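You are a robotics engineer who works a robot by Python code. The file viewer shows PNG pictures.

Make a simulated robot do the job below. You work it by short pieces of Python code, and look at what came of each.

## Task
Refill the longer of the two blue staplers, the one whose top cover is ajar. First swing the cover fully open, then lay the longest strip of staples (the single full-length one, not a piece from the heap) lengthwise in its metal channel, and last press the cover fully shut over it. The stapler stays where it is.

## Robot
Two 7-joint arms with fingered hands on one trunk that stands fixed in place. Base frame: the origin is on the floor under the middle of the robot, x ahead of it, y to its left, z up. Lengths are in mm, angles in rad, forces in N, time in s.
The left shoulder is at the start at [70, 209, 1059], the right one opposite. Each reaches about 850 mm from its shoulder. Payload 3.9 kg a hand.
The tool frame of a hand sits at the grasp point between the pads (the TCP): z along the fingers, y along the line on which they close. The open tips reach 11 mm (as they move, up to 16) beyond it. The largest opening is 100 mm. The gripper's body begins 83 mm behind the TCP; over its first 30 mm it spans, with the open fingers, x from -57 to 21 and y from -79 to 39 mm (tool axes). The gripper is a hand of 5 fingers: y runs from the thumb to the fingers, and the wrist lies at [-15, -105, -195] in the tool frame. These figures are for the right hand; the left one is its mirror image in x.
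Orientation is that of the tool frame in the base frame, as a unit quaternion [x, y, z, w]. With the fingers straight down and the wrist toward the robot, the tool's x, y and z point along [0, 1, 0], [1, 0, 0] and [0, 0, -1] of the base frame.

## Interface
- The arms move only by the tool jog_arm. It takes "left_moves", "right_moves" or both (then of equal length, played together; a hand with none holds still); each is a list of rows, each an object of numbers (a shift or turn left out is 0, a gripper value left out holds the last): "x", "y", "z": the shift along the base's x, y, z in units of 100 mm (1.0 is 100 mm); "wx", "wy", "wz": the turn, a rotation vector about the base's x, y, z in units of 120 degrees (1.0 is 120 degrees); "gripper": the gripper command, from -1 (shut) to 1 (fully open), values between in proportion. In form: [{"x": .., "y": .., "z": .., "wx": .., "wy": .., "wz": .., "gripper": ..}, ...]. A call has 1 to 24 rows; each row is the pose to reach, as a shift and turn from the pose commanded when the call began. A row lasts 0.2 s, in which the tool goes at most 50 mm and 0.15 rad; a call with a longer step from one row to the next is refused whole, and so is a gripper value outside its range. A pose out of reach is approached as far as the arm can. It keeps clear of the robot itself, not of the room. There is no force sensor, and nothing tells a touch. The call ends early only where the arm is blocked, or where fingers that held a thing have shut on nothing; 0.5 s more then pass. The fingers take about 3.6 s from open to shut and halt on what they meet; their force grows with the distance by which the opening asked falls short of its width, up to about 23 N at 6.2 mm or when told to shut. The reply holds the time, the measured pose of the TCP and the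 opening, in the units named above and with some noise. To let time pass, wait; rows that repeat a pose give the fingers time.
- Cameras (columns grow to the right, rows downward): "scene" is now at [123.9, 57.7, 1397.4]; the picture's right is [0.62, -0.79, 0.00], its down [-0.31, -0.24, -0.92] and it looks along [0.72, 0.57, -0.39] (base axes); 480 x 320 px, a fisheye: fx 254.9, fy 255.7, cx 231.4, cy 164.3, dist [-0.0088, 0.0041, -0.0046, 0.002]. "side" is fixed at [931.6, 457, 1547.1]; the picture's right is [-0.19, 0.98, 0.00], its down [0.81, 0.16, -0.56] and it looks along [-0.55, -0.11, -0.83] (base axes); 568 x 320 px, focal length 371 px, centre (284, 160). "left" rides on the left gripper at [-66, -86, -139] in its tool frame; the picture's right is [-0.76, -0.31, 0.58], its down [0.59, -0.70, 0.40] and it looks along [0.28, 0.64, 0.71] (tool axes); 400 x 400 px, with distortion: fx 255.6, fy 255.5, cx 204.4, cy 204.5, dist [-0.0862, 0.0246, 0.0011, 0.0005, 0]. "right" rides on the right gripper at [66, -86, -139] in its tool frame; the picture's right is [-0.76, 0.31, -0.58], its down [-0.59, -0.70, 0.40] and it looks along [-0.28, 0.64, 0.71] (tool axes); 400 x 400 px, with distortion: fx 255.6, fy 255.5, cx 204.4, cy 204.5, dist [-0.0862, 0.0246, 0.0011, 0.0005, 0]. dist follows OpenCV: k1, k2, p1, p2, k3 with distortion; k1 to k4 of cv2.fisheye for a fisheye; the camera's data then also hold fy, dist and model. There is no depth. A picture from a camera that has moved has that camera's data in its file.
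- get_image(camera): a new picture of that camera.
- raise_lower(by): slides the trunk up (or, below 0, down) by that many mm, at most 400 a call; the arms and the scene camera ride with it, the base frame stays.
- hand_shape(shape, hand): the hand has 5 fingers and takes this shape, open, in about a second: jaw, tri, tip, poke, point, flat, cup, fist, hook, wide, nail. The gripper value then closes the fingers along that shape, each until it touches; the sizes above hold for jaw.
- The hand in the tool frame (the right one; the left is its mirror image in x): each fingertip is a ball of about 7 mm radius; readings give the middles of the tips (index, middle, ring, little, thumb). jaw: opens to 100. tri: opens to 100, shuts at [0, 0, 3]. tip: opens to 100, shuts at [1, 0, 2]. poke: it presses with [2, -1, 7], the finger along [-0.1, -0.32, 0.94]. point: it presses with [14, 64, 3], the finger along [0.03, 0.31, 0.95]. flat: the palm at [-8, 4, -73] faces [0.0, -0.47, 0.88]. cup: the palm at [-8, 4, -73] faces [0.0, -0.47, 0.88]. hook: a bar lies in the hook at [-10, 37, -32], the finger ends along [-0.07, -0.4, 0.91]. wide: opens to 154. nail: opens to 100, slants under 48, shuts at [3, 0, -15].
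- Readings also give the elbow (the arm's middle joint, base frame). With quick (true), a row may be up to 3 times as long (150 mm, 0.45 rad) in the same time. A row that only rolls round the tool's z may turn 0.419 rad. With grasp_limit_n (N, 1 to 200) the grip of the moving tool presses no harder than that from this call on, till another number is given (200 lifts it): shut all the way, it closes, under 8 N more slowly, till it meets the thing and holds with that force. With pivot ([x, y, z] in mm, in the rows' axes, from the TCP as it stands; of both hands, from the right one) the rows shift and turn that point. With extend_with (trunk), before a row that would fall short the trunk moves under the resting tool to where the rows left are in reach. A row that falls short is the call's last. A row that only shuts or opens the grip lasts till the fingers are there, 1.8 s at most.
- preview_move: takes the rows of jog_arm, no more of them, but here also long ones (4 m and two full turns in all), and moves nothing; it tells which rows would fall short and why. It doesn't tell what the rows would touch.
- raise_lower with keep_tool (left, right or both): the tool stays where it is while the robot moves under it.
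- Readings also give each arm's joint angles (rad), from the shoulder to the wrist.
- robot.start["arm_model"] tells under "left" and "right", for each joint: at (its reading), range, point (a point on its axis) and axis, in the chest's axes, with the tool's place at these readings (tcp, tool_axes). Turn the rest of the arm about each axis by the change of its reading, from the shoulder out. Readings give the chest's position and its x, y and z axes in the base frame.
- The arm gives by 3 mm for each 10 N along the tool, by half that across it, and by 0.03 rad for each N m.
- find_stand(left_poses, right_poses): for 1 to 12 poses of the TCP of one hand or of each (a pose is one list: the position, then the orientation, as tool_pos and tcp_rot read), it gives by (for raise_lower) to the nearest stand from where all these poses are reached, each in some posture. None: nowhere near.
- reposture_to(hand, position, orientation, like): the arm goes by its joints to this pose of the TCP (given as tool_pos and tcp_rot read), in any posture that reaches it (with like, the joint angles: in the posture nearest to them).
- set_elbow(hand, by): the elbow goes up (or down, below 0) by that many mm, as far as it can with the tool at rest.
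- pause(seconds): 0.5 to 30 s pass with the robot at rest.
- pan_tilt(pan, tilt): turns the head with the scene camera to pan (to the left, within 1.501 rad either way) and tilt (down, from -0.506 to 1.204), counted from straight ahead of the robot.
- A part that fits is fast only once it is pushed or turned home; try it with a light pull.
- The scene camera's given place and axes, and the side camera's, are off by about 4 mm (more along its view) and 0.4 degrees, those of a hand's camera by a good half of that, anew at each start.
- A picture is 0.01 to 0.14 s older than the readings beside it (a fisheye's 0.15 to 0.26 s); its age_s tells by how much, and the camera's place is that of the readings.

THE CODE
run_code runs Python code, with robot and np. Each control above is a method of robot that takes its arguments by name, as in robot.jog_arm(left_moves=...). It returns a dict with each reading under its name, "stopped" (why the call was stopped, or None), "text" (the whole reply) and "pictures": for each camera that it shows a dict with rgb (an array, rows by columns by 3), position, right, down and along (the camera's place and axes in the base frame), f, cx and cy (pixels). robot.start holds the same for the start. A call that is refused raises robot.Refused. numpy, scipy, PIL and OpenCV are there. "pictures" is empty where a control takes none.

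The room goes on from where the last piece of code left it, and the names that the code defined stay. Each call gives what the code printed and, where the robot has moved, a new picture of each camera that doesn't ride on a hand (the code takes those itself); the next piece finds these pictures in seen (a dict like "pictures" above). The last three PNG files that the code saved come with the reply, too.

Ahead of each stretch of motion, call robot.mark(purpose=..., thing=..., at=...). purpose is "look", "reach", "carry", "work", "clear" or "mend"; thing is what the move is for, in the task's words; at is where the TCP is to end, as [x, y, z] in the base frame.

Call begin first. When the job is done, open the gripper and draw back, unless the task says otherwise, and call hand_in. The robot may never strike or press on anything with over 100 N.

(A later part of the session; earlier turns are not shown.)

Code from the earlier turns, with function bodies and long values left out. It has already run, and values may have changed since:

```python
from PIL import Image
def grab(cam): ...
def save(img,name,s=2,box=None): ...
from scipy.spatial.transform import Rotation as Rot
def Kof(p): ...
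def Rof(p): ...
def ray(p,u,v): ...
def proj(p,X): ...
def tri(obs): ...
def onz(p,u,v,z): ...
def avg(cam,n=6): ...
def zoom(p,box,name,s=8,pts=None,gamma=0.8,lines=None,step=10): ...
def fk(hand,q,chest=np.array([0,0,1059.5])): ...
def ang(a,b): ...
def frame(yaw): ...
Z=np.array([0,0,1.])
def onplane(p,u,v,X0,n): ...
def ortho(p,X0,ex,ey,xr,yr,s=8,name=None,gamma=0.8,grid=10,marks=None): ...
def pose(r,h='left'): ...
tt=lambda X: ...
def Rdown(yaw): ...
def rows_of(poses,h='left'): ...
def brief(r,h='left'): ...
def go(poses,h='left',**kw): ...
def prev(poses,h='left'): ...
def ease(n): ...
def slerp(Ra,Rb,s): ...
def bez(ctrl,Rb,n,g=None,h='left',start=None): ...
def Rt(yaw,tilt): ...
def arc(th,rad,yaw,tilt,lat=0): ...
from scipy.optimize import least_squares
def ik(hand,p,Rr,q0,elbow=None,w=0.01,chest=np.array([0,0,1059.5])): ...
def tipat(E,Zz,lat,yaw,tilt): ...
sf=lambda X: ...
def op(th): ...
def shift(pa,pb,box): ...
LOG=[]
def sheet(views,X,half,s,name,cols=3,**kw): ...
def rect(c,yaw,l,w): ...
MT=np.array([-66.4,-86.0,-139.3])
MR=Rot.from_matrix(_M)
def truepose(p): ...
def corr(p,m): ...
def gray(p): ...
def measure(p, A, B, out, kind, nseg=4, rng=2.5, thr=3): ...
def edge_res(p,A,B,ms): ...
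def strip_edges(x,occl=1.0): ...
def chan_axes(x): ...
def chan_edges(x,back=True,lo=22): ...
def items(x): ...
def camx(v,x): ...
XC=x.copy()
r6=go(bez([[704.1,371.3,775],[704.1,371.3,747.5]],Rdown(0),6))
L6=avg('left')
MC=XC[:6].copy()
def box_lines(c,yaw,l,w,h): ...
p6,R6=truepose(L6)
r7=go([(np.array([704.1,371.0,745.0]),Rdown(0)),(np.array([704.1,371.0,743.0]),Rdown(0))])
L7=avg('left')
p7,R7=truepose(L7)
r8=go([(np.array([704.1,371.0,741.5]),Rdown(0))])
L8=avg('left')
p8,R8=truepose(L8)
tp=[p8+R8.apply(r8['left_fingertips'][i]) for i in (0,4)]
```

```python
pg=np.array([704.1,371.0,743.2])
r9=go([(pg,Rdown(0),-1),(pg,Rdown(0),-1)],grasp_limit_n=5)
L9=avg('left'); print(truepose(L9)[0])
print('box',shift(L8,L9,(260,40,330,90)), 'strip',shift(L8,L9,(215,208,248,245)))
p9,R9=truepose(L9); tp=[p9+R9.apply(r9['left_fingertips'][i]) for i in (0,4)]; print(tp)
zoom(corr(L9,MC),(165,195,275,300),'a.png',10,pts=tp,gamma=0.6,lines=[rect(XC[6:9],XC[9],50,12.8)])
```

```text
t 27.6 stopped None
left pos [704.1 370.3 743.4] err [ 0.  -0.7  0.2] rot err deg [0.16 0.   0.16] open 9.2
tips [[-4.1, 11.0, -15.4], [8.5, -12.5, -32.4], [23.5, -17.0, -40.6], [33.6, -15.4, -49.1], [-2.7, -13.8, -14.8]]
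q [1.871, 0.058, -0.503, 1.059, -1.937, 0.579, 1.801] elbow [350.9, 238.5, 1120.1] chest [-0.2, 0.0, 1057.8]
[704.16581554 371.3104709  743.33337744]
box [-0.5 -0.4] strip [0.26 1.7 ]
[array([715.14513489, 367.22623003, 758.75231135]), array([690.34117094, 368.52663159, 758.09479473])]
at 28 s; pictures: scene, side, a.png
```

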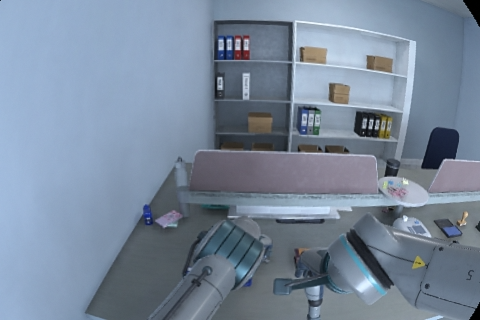

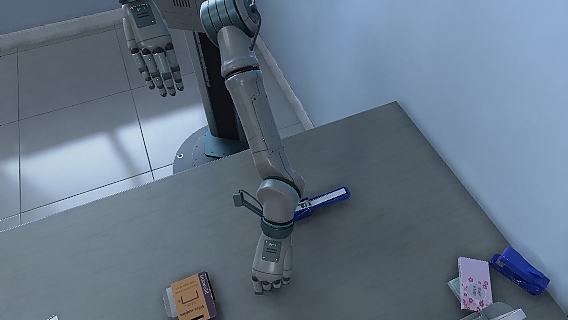

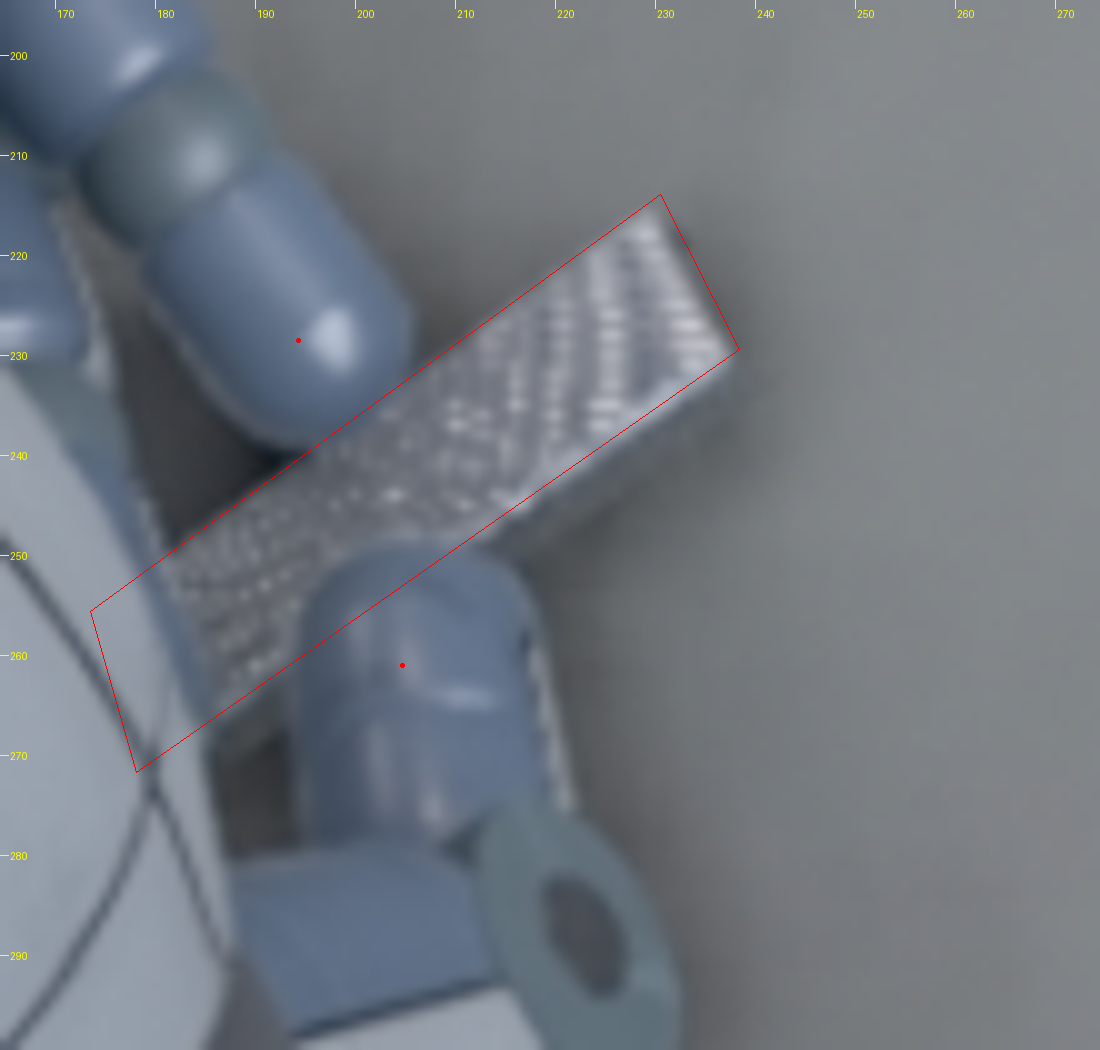

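```python
robot.mark(purpose='carry',thing='longest strip of staples',at=[564,386,777])
r10=go([(pg+[0,0,4],Rdown(0)),(pg+[0,0,12],Rdown(0))])
L10=avg('left'); print(truepose(L10)[0])
print('strip',shift(L9,L10,(215,208,248,245)))
zoom(L10,(165,195,275,300),'a.png',10,gamma=0.6)
```

```text
t 28.5 stopped None
left pos [703.7 370.5 756.6] err [-0.4 -0.5  1.4] rot err deg [ 0.24 -0.08  0.16] open 5.2
tips [[-4.0, 9.1, -16.4], [8.6, -14.8, -40.7], [23.1, -18.9, -48.0], [32.2, -17.3, -57.0], [-3.5, -12.4, -15.3]]
q [1.899, 0.044, -0.52, 1.08, -1.948, 0.599, 1.81] elbow [349.7, 238.5, 1127.0] chest [-0.2, 0.1, 1057.8]
[704.01052585 371.4077072  756.56018007]
strip [4.69 1.72]
at 28 s; pictures: scene, side, a.png
```

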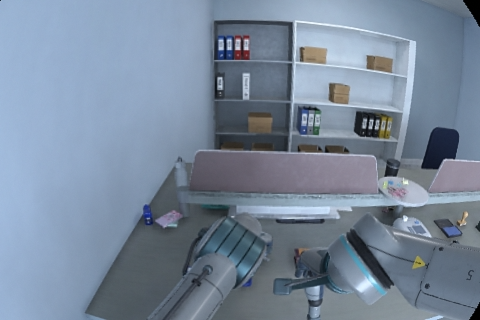

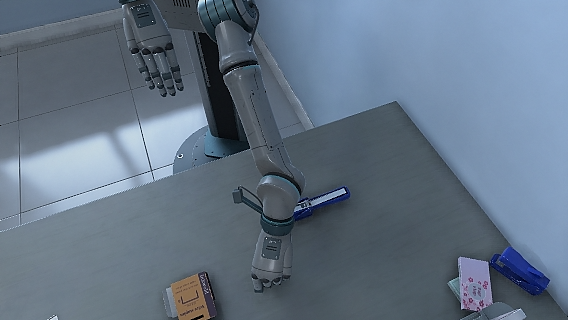

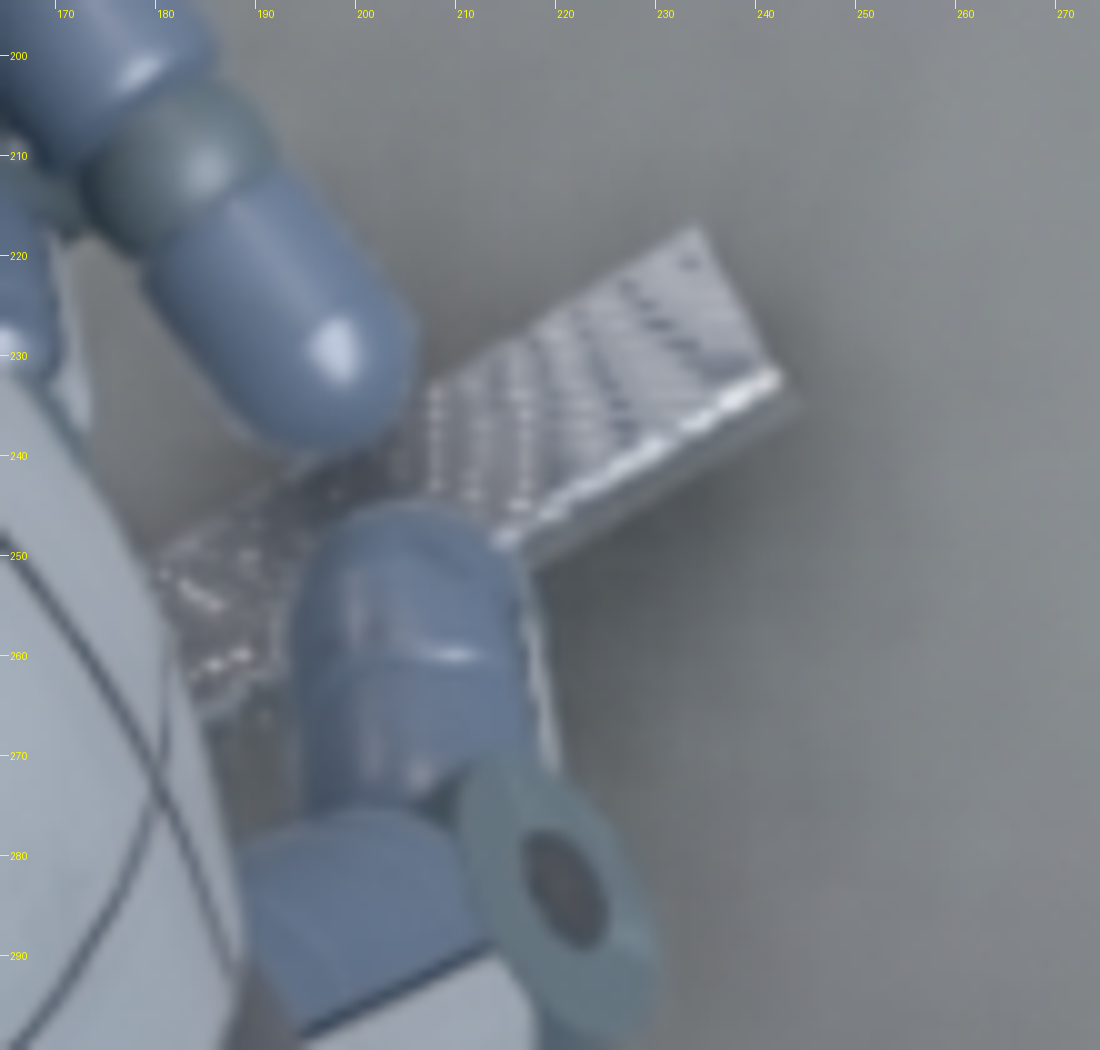

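```python
L10b=avg('left'); print('since',shift(L10,L10b,(215,208,248,245)),shift(L10,L10b,(196,248,216,272)))
# camera in the tool frame
TC=dict(L10b); TC['position']=MT.copy(); TC['right'],TC['down'],TC['along']=MR.as_matrix().T; TC=corr(TC,MC)
def toolcam(p):
    q=dict(TC); q['rgb']=p['rgb']; q['g']=gray(p); return q
ims=[zoom(v,(170,205,255,280),None,8,gamma=0.6) for v in (L8,L9,L10b)]
def stretch(im,lo,hi): return Image.fromarray(np.clip((np.asarray(im,float)-lo)/(hi-lo)*255,0,255).astype(np.uint8))
W=Image.new('RGB',(ims[0].width*2,ims[0].height*2))
for i,im in enumerate(ims): W.paste(stretch(im,60,200),((i%2)*im.width,(i//2)*im.height))
W.save('a.png')
R10=avg('right',8); zoom(R10,(150,115,200,165),'b.png',16)
S10=avg('side',8); zoom(S10,(235,245,295,305),'c.png',12)
```

```text
since [ 0.01 -0.01] [ 0.   -0.01]
at 28 s; pictures: a.png, b.png, c.png
```

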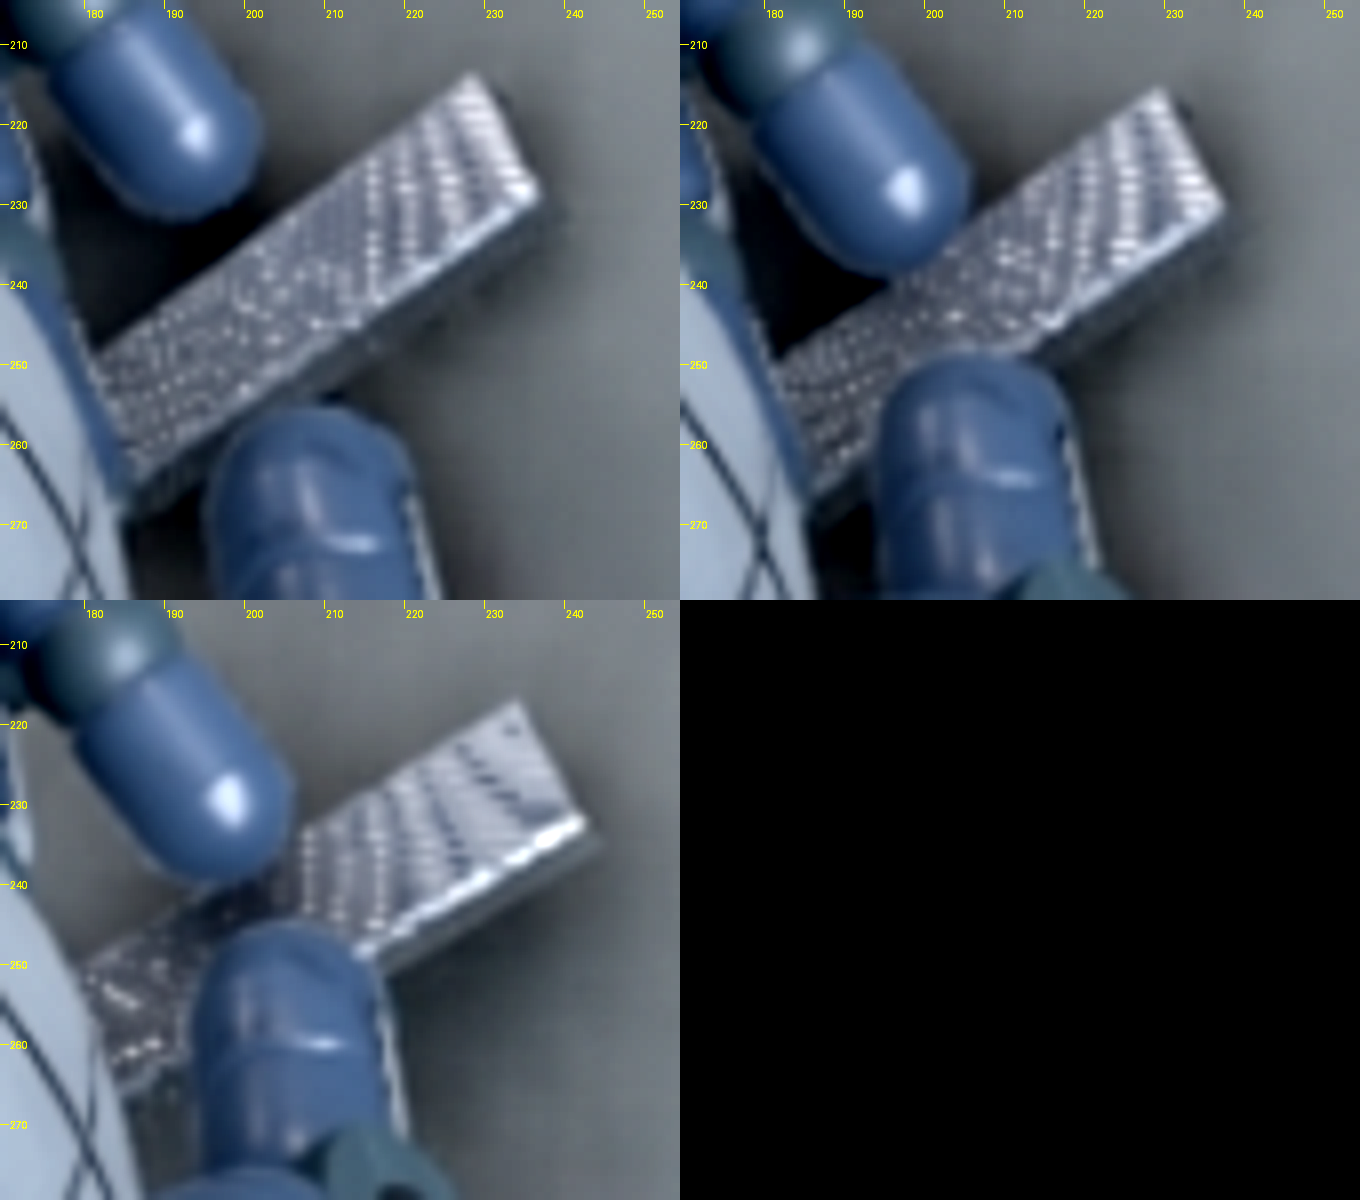

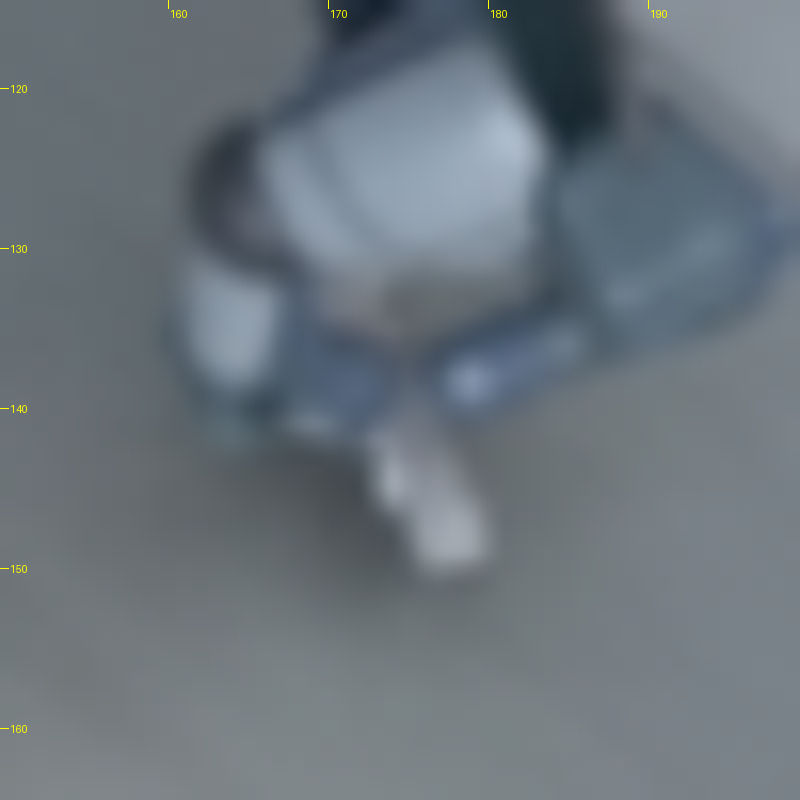

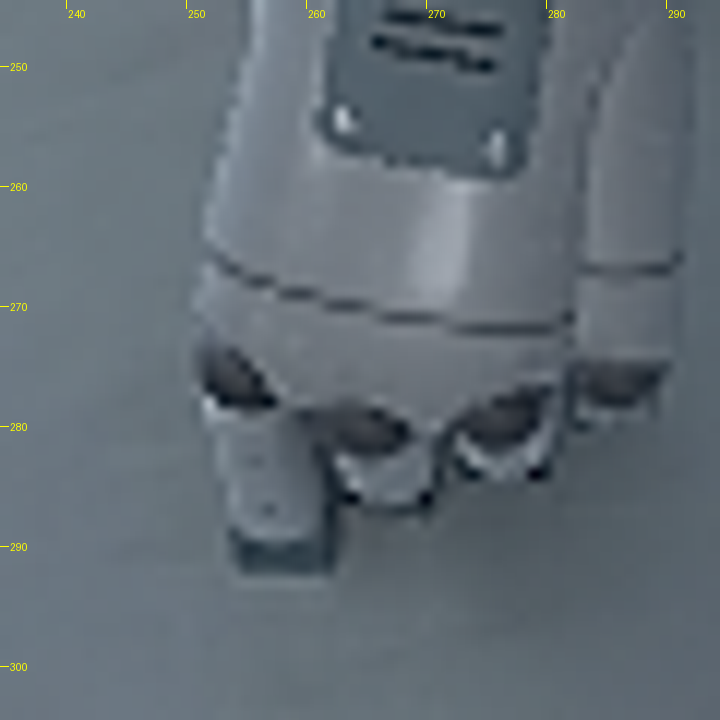

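```python
# strip in the tool frame: x = (centre of top xyz, roll, pitch, yaw); front end is -x, down is +z, near side is -y
def sR(x): return Rot.from_euler('xyz',x[3:6],degrees=True)
def sP(x,pts): return x[:3]+sR(x).apply(np.array(pts,float))
SW=6.5; SL=25.0
def sedges(x,free=False):
    Rr=sR(x); P=lambda *p:sP(x,p); D=lambda *d:Rr.apply(d)
    E={'farF':(P(-23,SW,0),P(-7,SW,0),D(0,1,0),'fall',3),'farB':(P(8,SW,0),P(19,SW,0),D(0,1,0),'fall',1),
       'nearF':(P(-23,-SW,0),P(-7,-SW,0),D(0,-1,0),'fall',3),'nearB':(P(13,-SW,0),P(18,-SW,0),D(0,-1,0),'fall',1),
       'end':(P(-SL,-SW+2,0),P(-SL,SW-1,0),D(-1,0,0),'fall',3)}
    return E
def fit_strip(v,x0,sig,keys=None,verbose=True):
    c=toolcam(v); x=np.array(x0,float)
    for rng in (2.5,1.5,1.0):
        Ms={k:measure(c,*E_,rng=rng,thr=2) for k,E_ in sedges(x).items() if keys is None or k in keys}
        def f(x):
            E=sedges(x); return np.concatenate([edge_res(c,E[k][0],E[k][1],Ms[k])/0.15 for k in Ms]+[(x-x0)/sig])
        s=least_squares(f,x,loss='soft_l1'); x=s.x
    if verbose: print(x.round(2),'sd',np.sqrt(np.diag(np.linalg.inv(s.jac.T@s.jac))).round(2),{k:len(m) for k,m in Ms.items()},'\n   res',(s.fun[:-6]*.15).round(2))
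    return x
def slines(x): return [sP(x,[(-SL,SW,0),(SL,SW,0),(SL,-SW,0),(-SL,-SW,0),(-SL,SW,0)]),sP(x,[(-SL,-SW,0),(-SL,-SW,6),(SL,-SW,6)])]
for v in (L6,L7,L8,L9):
    p,Rr=truepose(v); c0=Rr.inv().apply(XC[6:9]-p); print('expect',c0.round(2))
    fit_strip(v,np.r_[c0,0,0,0],np.array([3,3,0.3,0.1,0.1,5]))
    fit_strip(v,np.r_[c0,0,0,0],np.array([0.5,3,3,10,10,10]))
k10=['farF','nearF','end','nearB']
x10=fit_strip(L10b,np.array([-4.3,-1,-11,0,7,2.]),np.array([0.7,1.5,3,10,10,10]),k10)
zoom(toolcam(L10b),(170,205,255,280),'a.png',12,gamma=0.6,lines=slines(x10))
```

```text
expect [-4.7  -0.71 -8.65]
[-4.8  -0.77 -8.58  0.01  0.01 -0.28] sd [0.11 0.2  0.3  0.1  0.1  0.19] {'farF': 3, 'farB': 1, 'nearF': 3, 'nearB': 1, 'end': 3} 
   res [-0.    0.1   0.1  -0.01  0.    0.    0.21  0.01 -0.1   0.    0.1 ]
[-4.64 -0.93 -8.83  0.54  2.1  -1.62] sd [0.4  1.03 1.55 1.08 1.66 1.09] {'farF': 3, 'farB': 1, 'nearF': 3, 'nearB': 1, 'end': 3} 
   res [-0.07  0.03  0.03  0.01 -0.04 -0.03  0.08  0.01 -0.01 -0.03  0.04]
expect [ -4.44  -0.44 -11.45]
[ -4.38  -0.08 -11.5   -0.01   0.    -0.3 ] sd [0.11 0.2  0.29 0.1  0.1  0.19] {'farF': 3, 'farB': 1, 'nearF': 3, 'nearB': 1, 'end': 3} 
   res [ 0.   -0.1  -0.   -0.   -0.   -0.1   0.    0.01  0.   -0.1   0.1 ]
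[ -4.39  -0.33 -11.87  -0.19   0.63  -0.71] sd [0.41 1.06 1.55 1.08 1.67 1.14] {'farF': 3, 'farB': 1, 'nearF': 3, 'nearB': 1, 'end': 3} 
   res [-0.01 -0.    0.    0.01 -0.01 -0.   -0.    0.02  0.03 -0.1   0.06]
expect [ -5.36  -0.53 -11.92]
[ -4.29  -0.31 -12.04  -0.02  -0.01  -0.33] sd [0.12 0.22 0.31 0.1  0.1  0.21] {'farF': 3, 'farB': 1, 'nearF': 3, 'nearB': 1, 'end': 3} 
   res [-0.11 -0.01 -0.11 -0.02 -0.09 -0.08  0.02 -0.06  0.15 -0.05 -0.06]
[ -5.07  -1.62 -13.96   1.06  -1.71   0.85] sd [0.49 1.32 1.91 1.29 1.66 1.13] {'farF': 3, 'farB': 1, 'nearF': 3, 'nearB': 1, 'end': 3} 
   res [ 0.    0.1  -0.1  -0.   -0.02 -0.02  0.08 -0.03  0.02 -0.06  0.05]
expect [ -5.29  -1.38 -12.64]
[ -4.23  -1.8  -12.75  -0.02   0.     0.06] sd [0.11 0.22 0.31 0.1  0.1  0.3 ] {'farF': 3, 'farB': 1, 'nearF': 3, 'nearB': 1, 'end': 3} 
   res [ 0.01 -0.1  -0.   -0.23 -0.11  0.    0.01 -0.15 -0.09  0.    0.1 ]
[ -4.92  -3.82 -15.7    1.14   1.45  -1.04] sd [0.58 1.46 2.15 1.42 1.68 1.13] {'farF': 3, 'farB': 1, 'nearF': 3, 'nearB': 1, 'end': 3} 
   res [ 0.11  0.   -0.   -0.12 -0.03  0.08  0.08 -0.21  0.02  0.04 -0.04]
[-4.87 -0.67 -9.6  -3.65  8.61 -0.22] sd [0.48 1.13 1.74 1.58 2.19 1.3 ] {'farF': 3, 'nearF': 3, 'nearB': 1, 'end': 3} 
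   res [-0.09 -0.    0.08  0.07 -0.12 -0.01  0.04 -0.05  0.06 -0.02]
at 28 s; pictures: a.png
```

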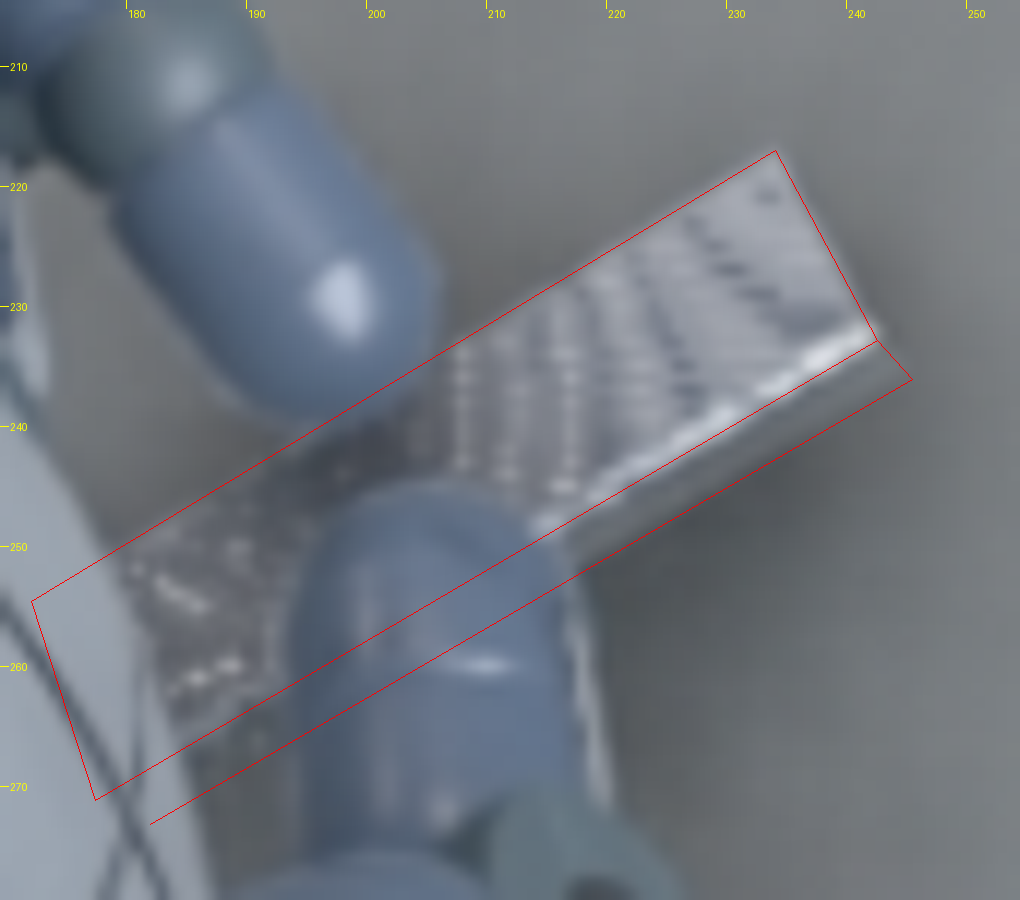

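```python
CH=XC[12:19].copy(); e,a=frame(CH[3]); F=CH[:3].copy()
Rh=Rdown(CH[3]+90); cs=np.array([-4.8,-1.2,-10.4])
ph=F-36*e-Rh.apply(cs); ph[2]=794; print(ph)
robot.mark(purpose='carry',thing='longest strip of staples',at=[float(ph[0]),float(ph[1]),777.])
full=bez([[702,371.5,785],[640,378,812],ph+[0.3,0.8,0]],Rh,14)
print([f_[0].round() for f_ in full])
r11=go(full[:5])
L11=avg('left'); print('strip',shift(L10b,L11,(215,212,246,245)))
x11=fit_strip(L11,x10,np.array([0.7,1.5,3,10,10,10]),k10)
zoom(toolcam(L11),(170,205,255,280),'a.png',12,gamma=0.6,lines=slines(x10))
```

```text
[565.06365754 384.67126532 794.        ]
[array([704., 371., 756.]), array([703., 371., 760.]), array([701., 371., 765.]), array([697., 372., 771.]), array([689., 373., 779.]), array([677., 374., 786.]), array([662., 376., 793.]), array([644., 377., 797.]), array([625., 379., 799.]), array([606., 381., 800.]), array([589., 383., 798.]), array([576., 384., 796.]), array([568., 385., 795.]), array([565., 385., 794.])]
t 29.9 stopped None
left pos [688.7 371.  779.5] err [-0.3 -1.8  0.6] rot err deg [-0.06 -0.25 -0.05] open 5.0
tips [[-4.0, 9.1, -16.4], [7.5, -14.8, -47.4], [23.3, -18.4, -53.3], [31.7, -18.1, -59.9], [-3.5, -12.4, -15.3]]
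q [1.993, -0.04, -0.56, 1.243, -1.887, 0.525, 1.93] elbow [342.2, 212.5, 1154.2] chest [-0.3, -0.1, 1057.8]
strip [ 0.85 -0.65]
[-4.84 -0.71 -9.63 -4.77 12.08 -2.19] sd [0.41 0.96 1.48 1.65 2.4  1.45] {'farF': 3, 'nearF': 3, 'nearB': 1, 'end': 3} 
   res [-0.03 -0.11  0.2   0.02  0.01 -0.1   0.05 -0.08  0.1  -0.01]
at 30 s; pictures: scene, side, a.png
```

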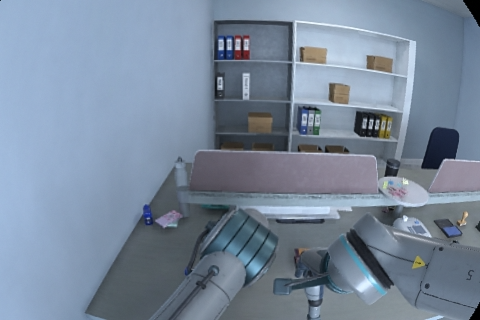

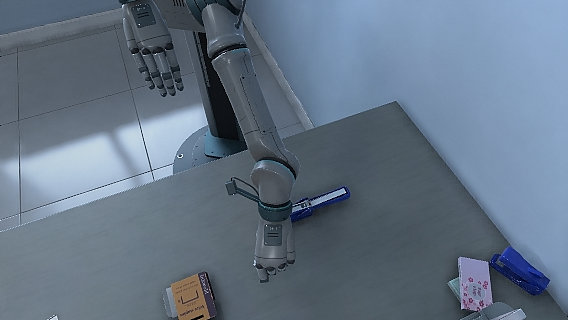

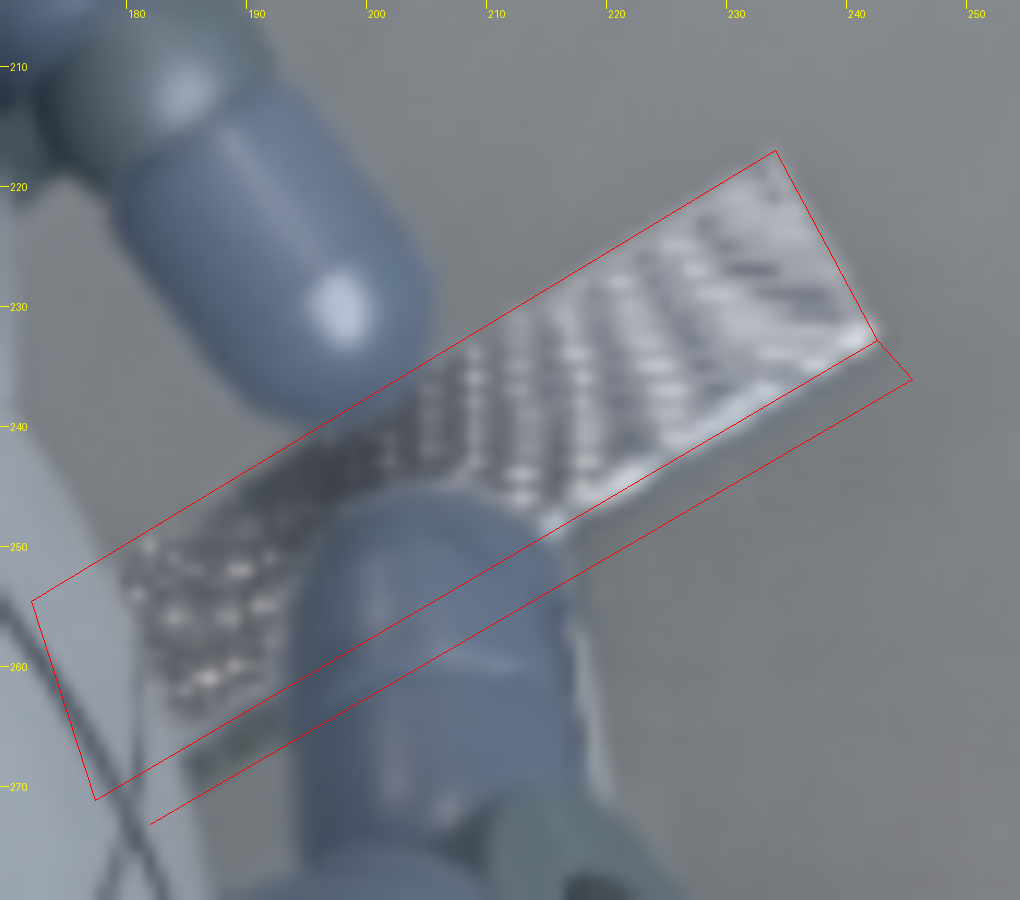

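```python
path=bez([[676,374,803],[600,381,806],ph+[0.3,1.2,1]],Rh,11)
t_=robot.preview_move(left_moves=rows_of(path))['text']; print(t_)
if t_.startswith('every'):
    r12=go(path)
    L12,S12,R12=avg('left',8),avg('side',8),avg('right',4)
    save(L12['rgb'],'a.png',2.5); zoom(L12,(165,185,285,295),'b.png',9,gamma=0.6); zoom(S12,(245,185,315,245),'c.png',14)
```

```text
every row is in reach
left fingertips at the last pose, as now bent (base frame): [[575.0, 386.0, 811.0], [548.0, 384.0, 842.0], [537.0, 395.0, 848.0], [533.0, 403.0, 855.0], [557.0, 376.0, 810.0]]
t 32.6 stopped None
left pos [566.5 384.  794.8] err [ 1.1 -1.9 -0.2] rot err deg [ 0.04 -0.16 -0.37] open 4.3
tips [[-3.8, 10.0, -14.8], [7.5, -14.8, -47.4], [23.3, -18.4, -53.3], [31.7, -18.1, -59.9], [-1.3, -11.0, -15.1]]
q [2.313, -0.138, -0.483, 1.85, -1.236, 0.23, 1.6] elbow [301.0, 182.1, 1233.7] chest [0.5, 0.8, 1059.7]
at 33 s; pictures: scene, side, a.png, b.png, c.png
```

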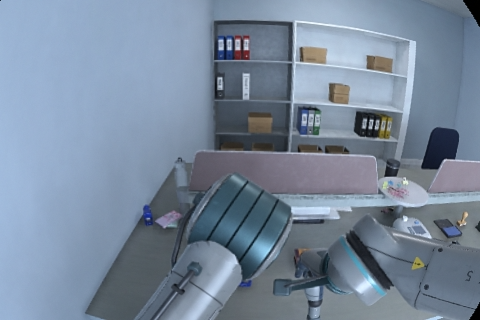

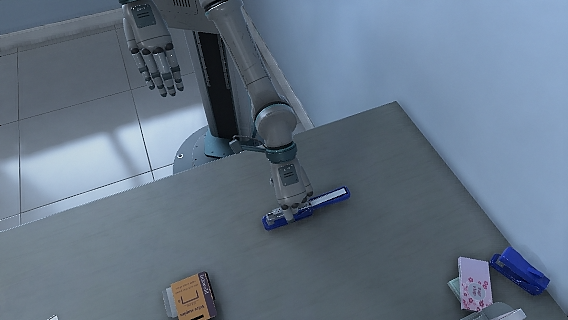

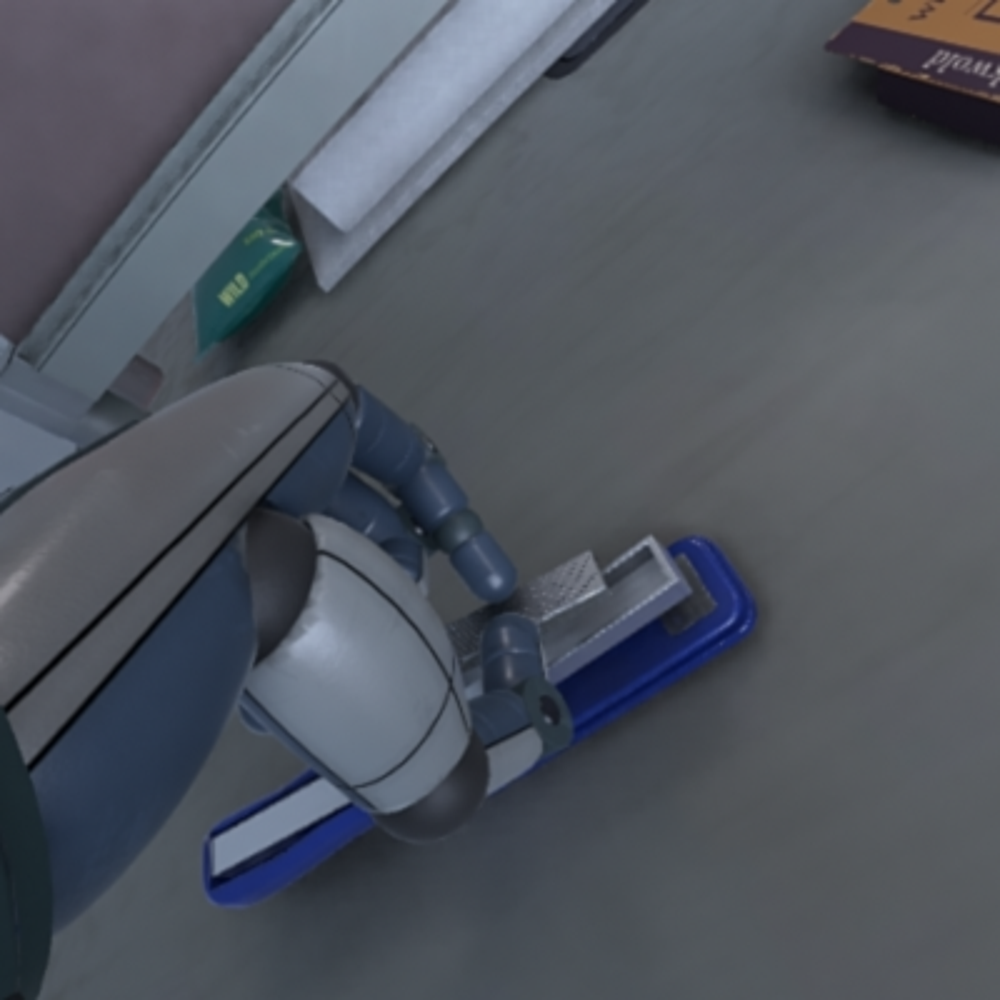

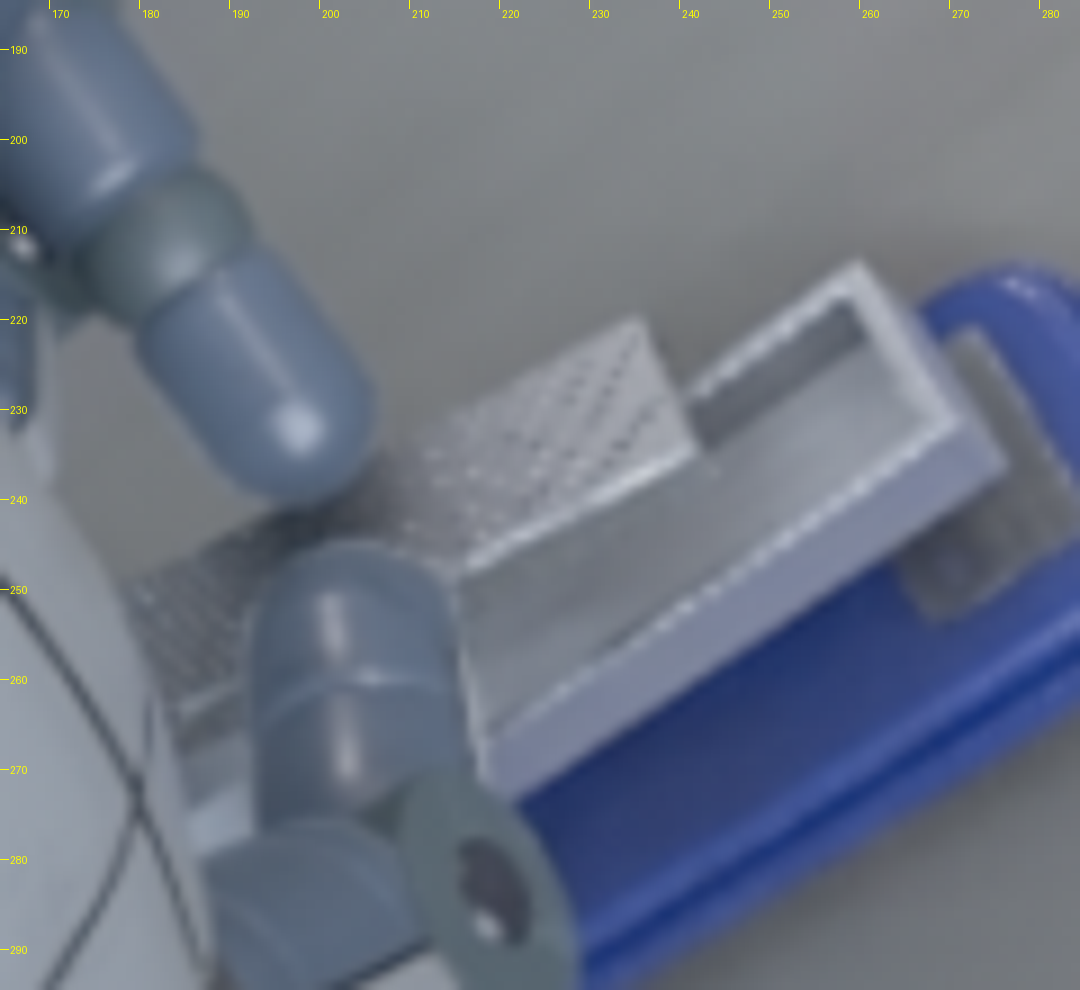

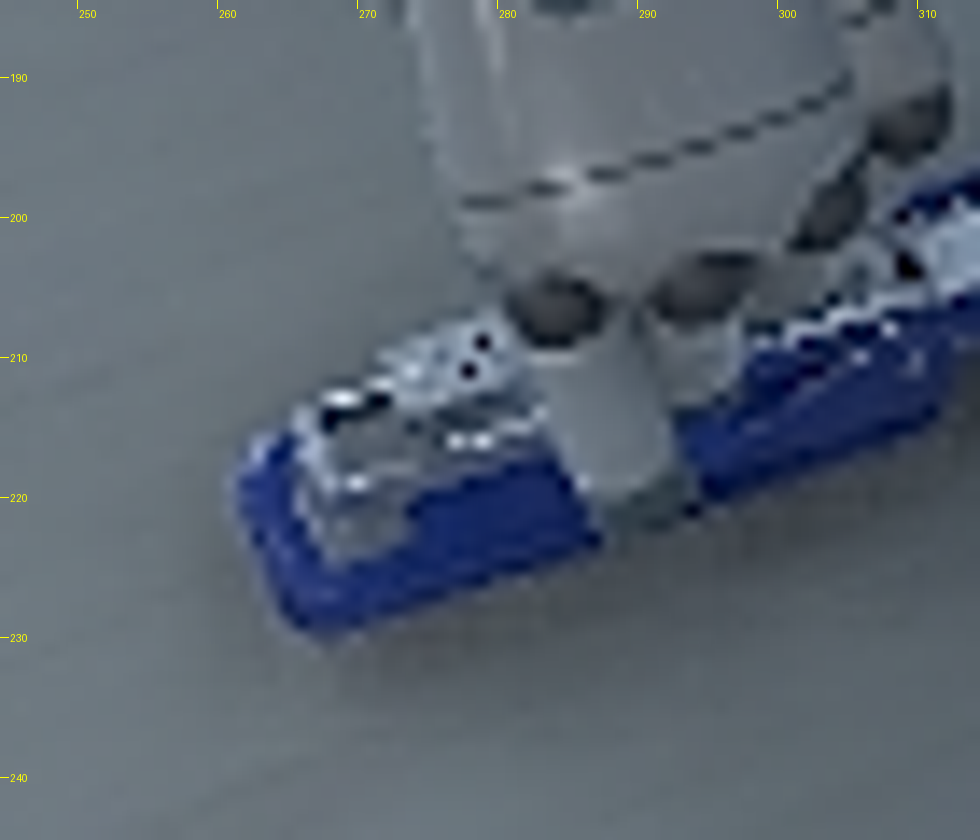

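```python
kall=['farF','nearF','end','nearB','farB']
x12=fit_strip(L12,np.array([-4.8,-1,-9.5,-3,12,2.]),np.array([0.7,1.5,3,10,10,10]),kall)
x12b=fit_strip(L12,np.array([-4.8,-0.6,-9.3,-2,10,2.]),np.array([0.7,0.7,0.7,3,5,5]),kall)
# channel in world as seen from L12
def ch_edges(x):
    F_=x[:3];u,v=frame(x[3]);w=x[4]
    return {'far':(F_-u*16+v*w,F_-u*3+v*w,v,'ridge',2),'near':(F_-u*38-v*w,F_-u*3-v*w,-v,'ridge',4),'front':(F_-v*(w-2),F_+v*(w-2),u,'ridge',2)}
def fit_ch(c,x0,sig,keys=None):
    x=np.array(x0,float)
    for rng in (2.5,1.2):
        Ms={k:measure(c,*E_,rng=rng,thr=2) for k,E_ in ch_edges(x).items() if keys is None or k in keys}
        def f(x):
            E=ch_edges(x); return np.concatenate([edge_res(c,E[k][0],E[k][1],Ms[k])/0.12 for k in Ms]+[(x-x0)/sig])
        s=least_squares(f,x,loss='soft_l1'); x=s.x
    print(x.round(2),(s.fun[:-5]*.12).round(2)); return x
gray(L12); c12=corr(L12,MC)
y12=fit_ch(c12,np.r_[F,CH[3],7.4],np.array([2,2,0.05,1,0.5]))
p12,Rr12=truepose(L12); print(p12,np.degrees((Rr12*Rh.inv()).as_rotvec()))
def chl(y,t=0.5):
    u,v=frame(y[3]); c=y[:3]-u*48.5
    return [rect(c,y[3],97+2*t,2*(7.4+t)),rect(c,y[3],97-2*t,2*(7.4-t))]
wl=lambda x,p,Rr:[p+Rr.apply(l) for l in slines(x)]
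zoom(c12,(170,200,285,285),'a.png',11,gamma=0.6,lines=wl(x12b,p12,Rr12)+chl(y12))
ims=[ortho(v,F,e,a,(-70,20),(-30,30),10,'') for v in (LOG[10][1],S12)]
W=Image.new('RGB',(ims[0].width,ims[0].height*2))
for i,im in enumerate(ims): W.paste(im,(0,i*im.height))
W.save('b.png')
zoom(R12,(95,110,155,170),'c.png',12)
print(shift(LOG[10][1],S12,(257,216,275,234)),shift(LOG[10][1],S12,(325,180,355,205)))
```

```text
[ -4.61  -1.01 -10.12   4.23   9.59   2.9 ] sd [0.43 0.98 1.54 1.1  1.76 1.  ] {'farF': 3, 'farB': 0, 'nearF': 3, 'nearB': 1, 'end': 3} 
   res [-0.06  0.04  0.03 -0.01 -0.    0.    0.01 -0.    0.    0.01]
[-4.39 -0.52 -9.36  3.82  9.67  2.87] sd [0.19 0.38 0.58 0.8  1.66 0.95] {'farF': 3, 'farB': 0, 'nearF': 3, 'nearB': 1, 'end': 3} 
   res [-0.02 -0.02  0.08  0.    0.01  0.01  0.02  0.01  0.   -0.  ]
[585.95 347.82 784.63 -58.35   7.5 ] [ 0.04 -0.04  0.01 -0.01 -0.04  0.04  0.06 -0.06]
[565.47306315 384.52884517 794.73262646] [ 0.10096677 -0.22169871 -0.31960081]
[-0.2   0.23] [ 0.33 -0.17]
at 33 s; pictures: a.png, b.png, c.png
```

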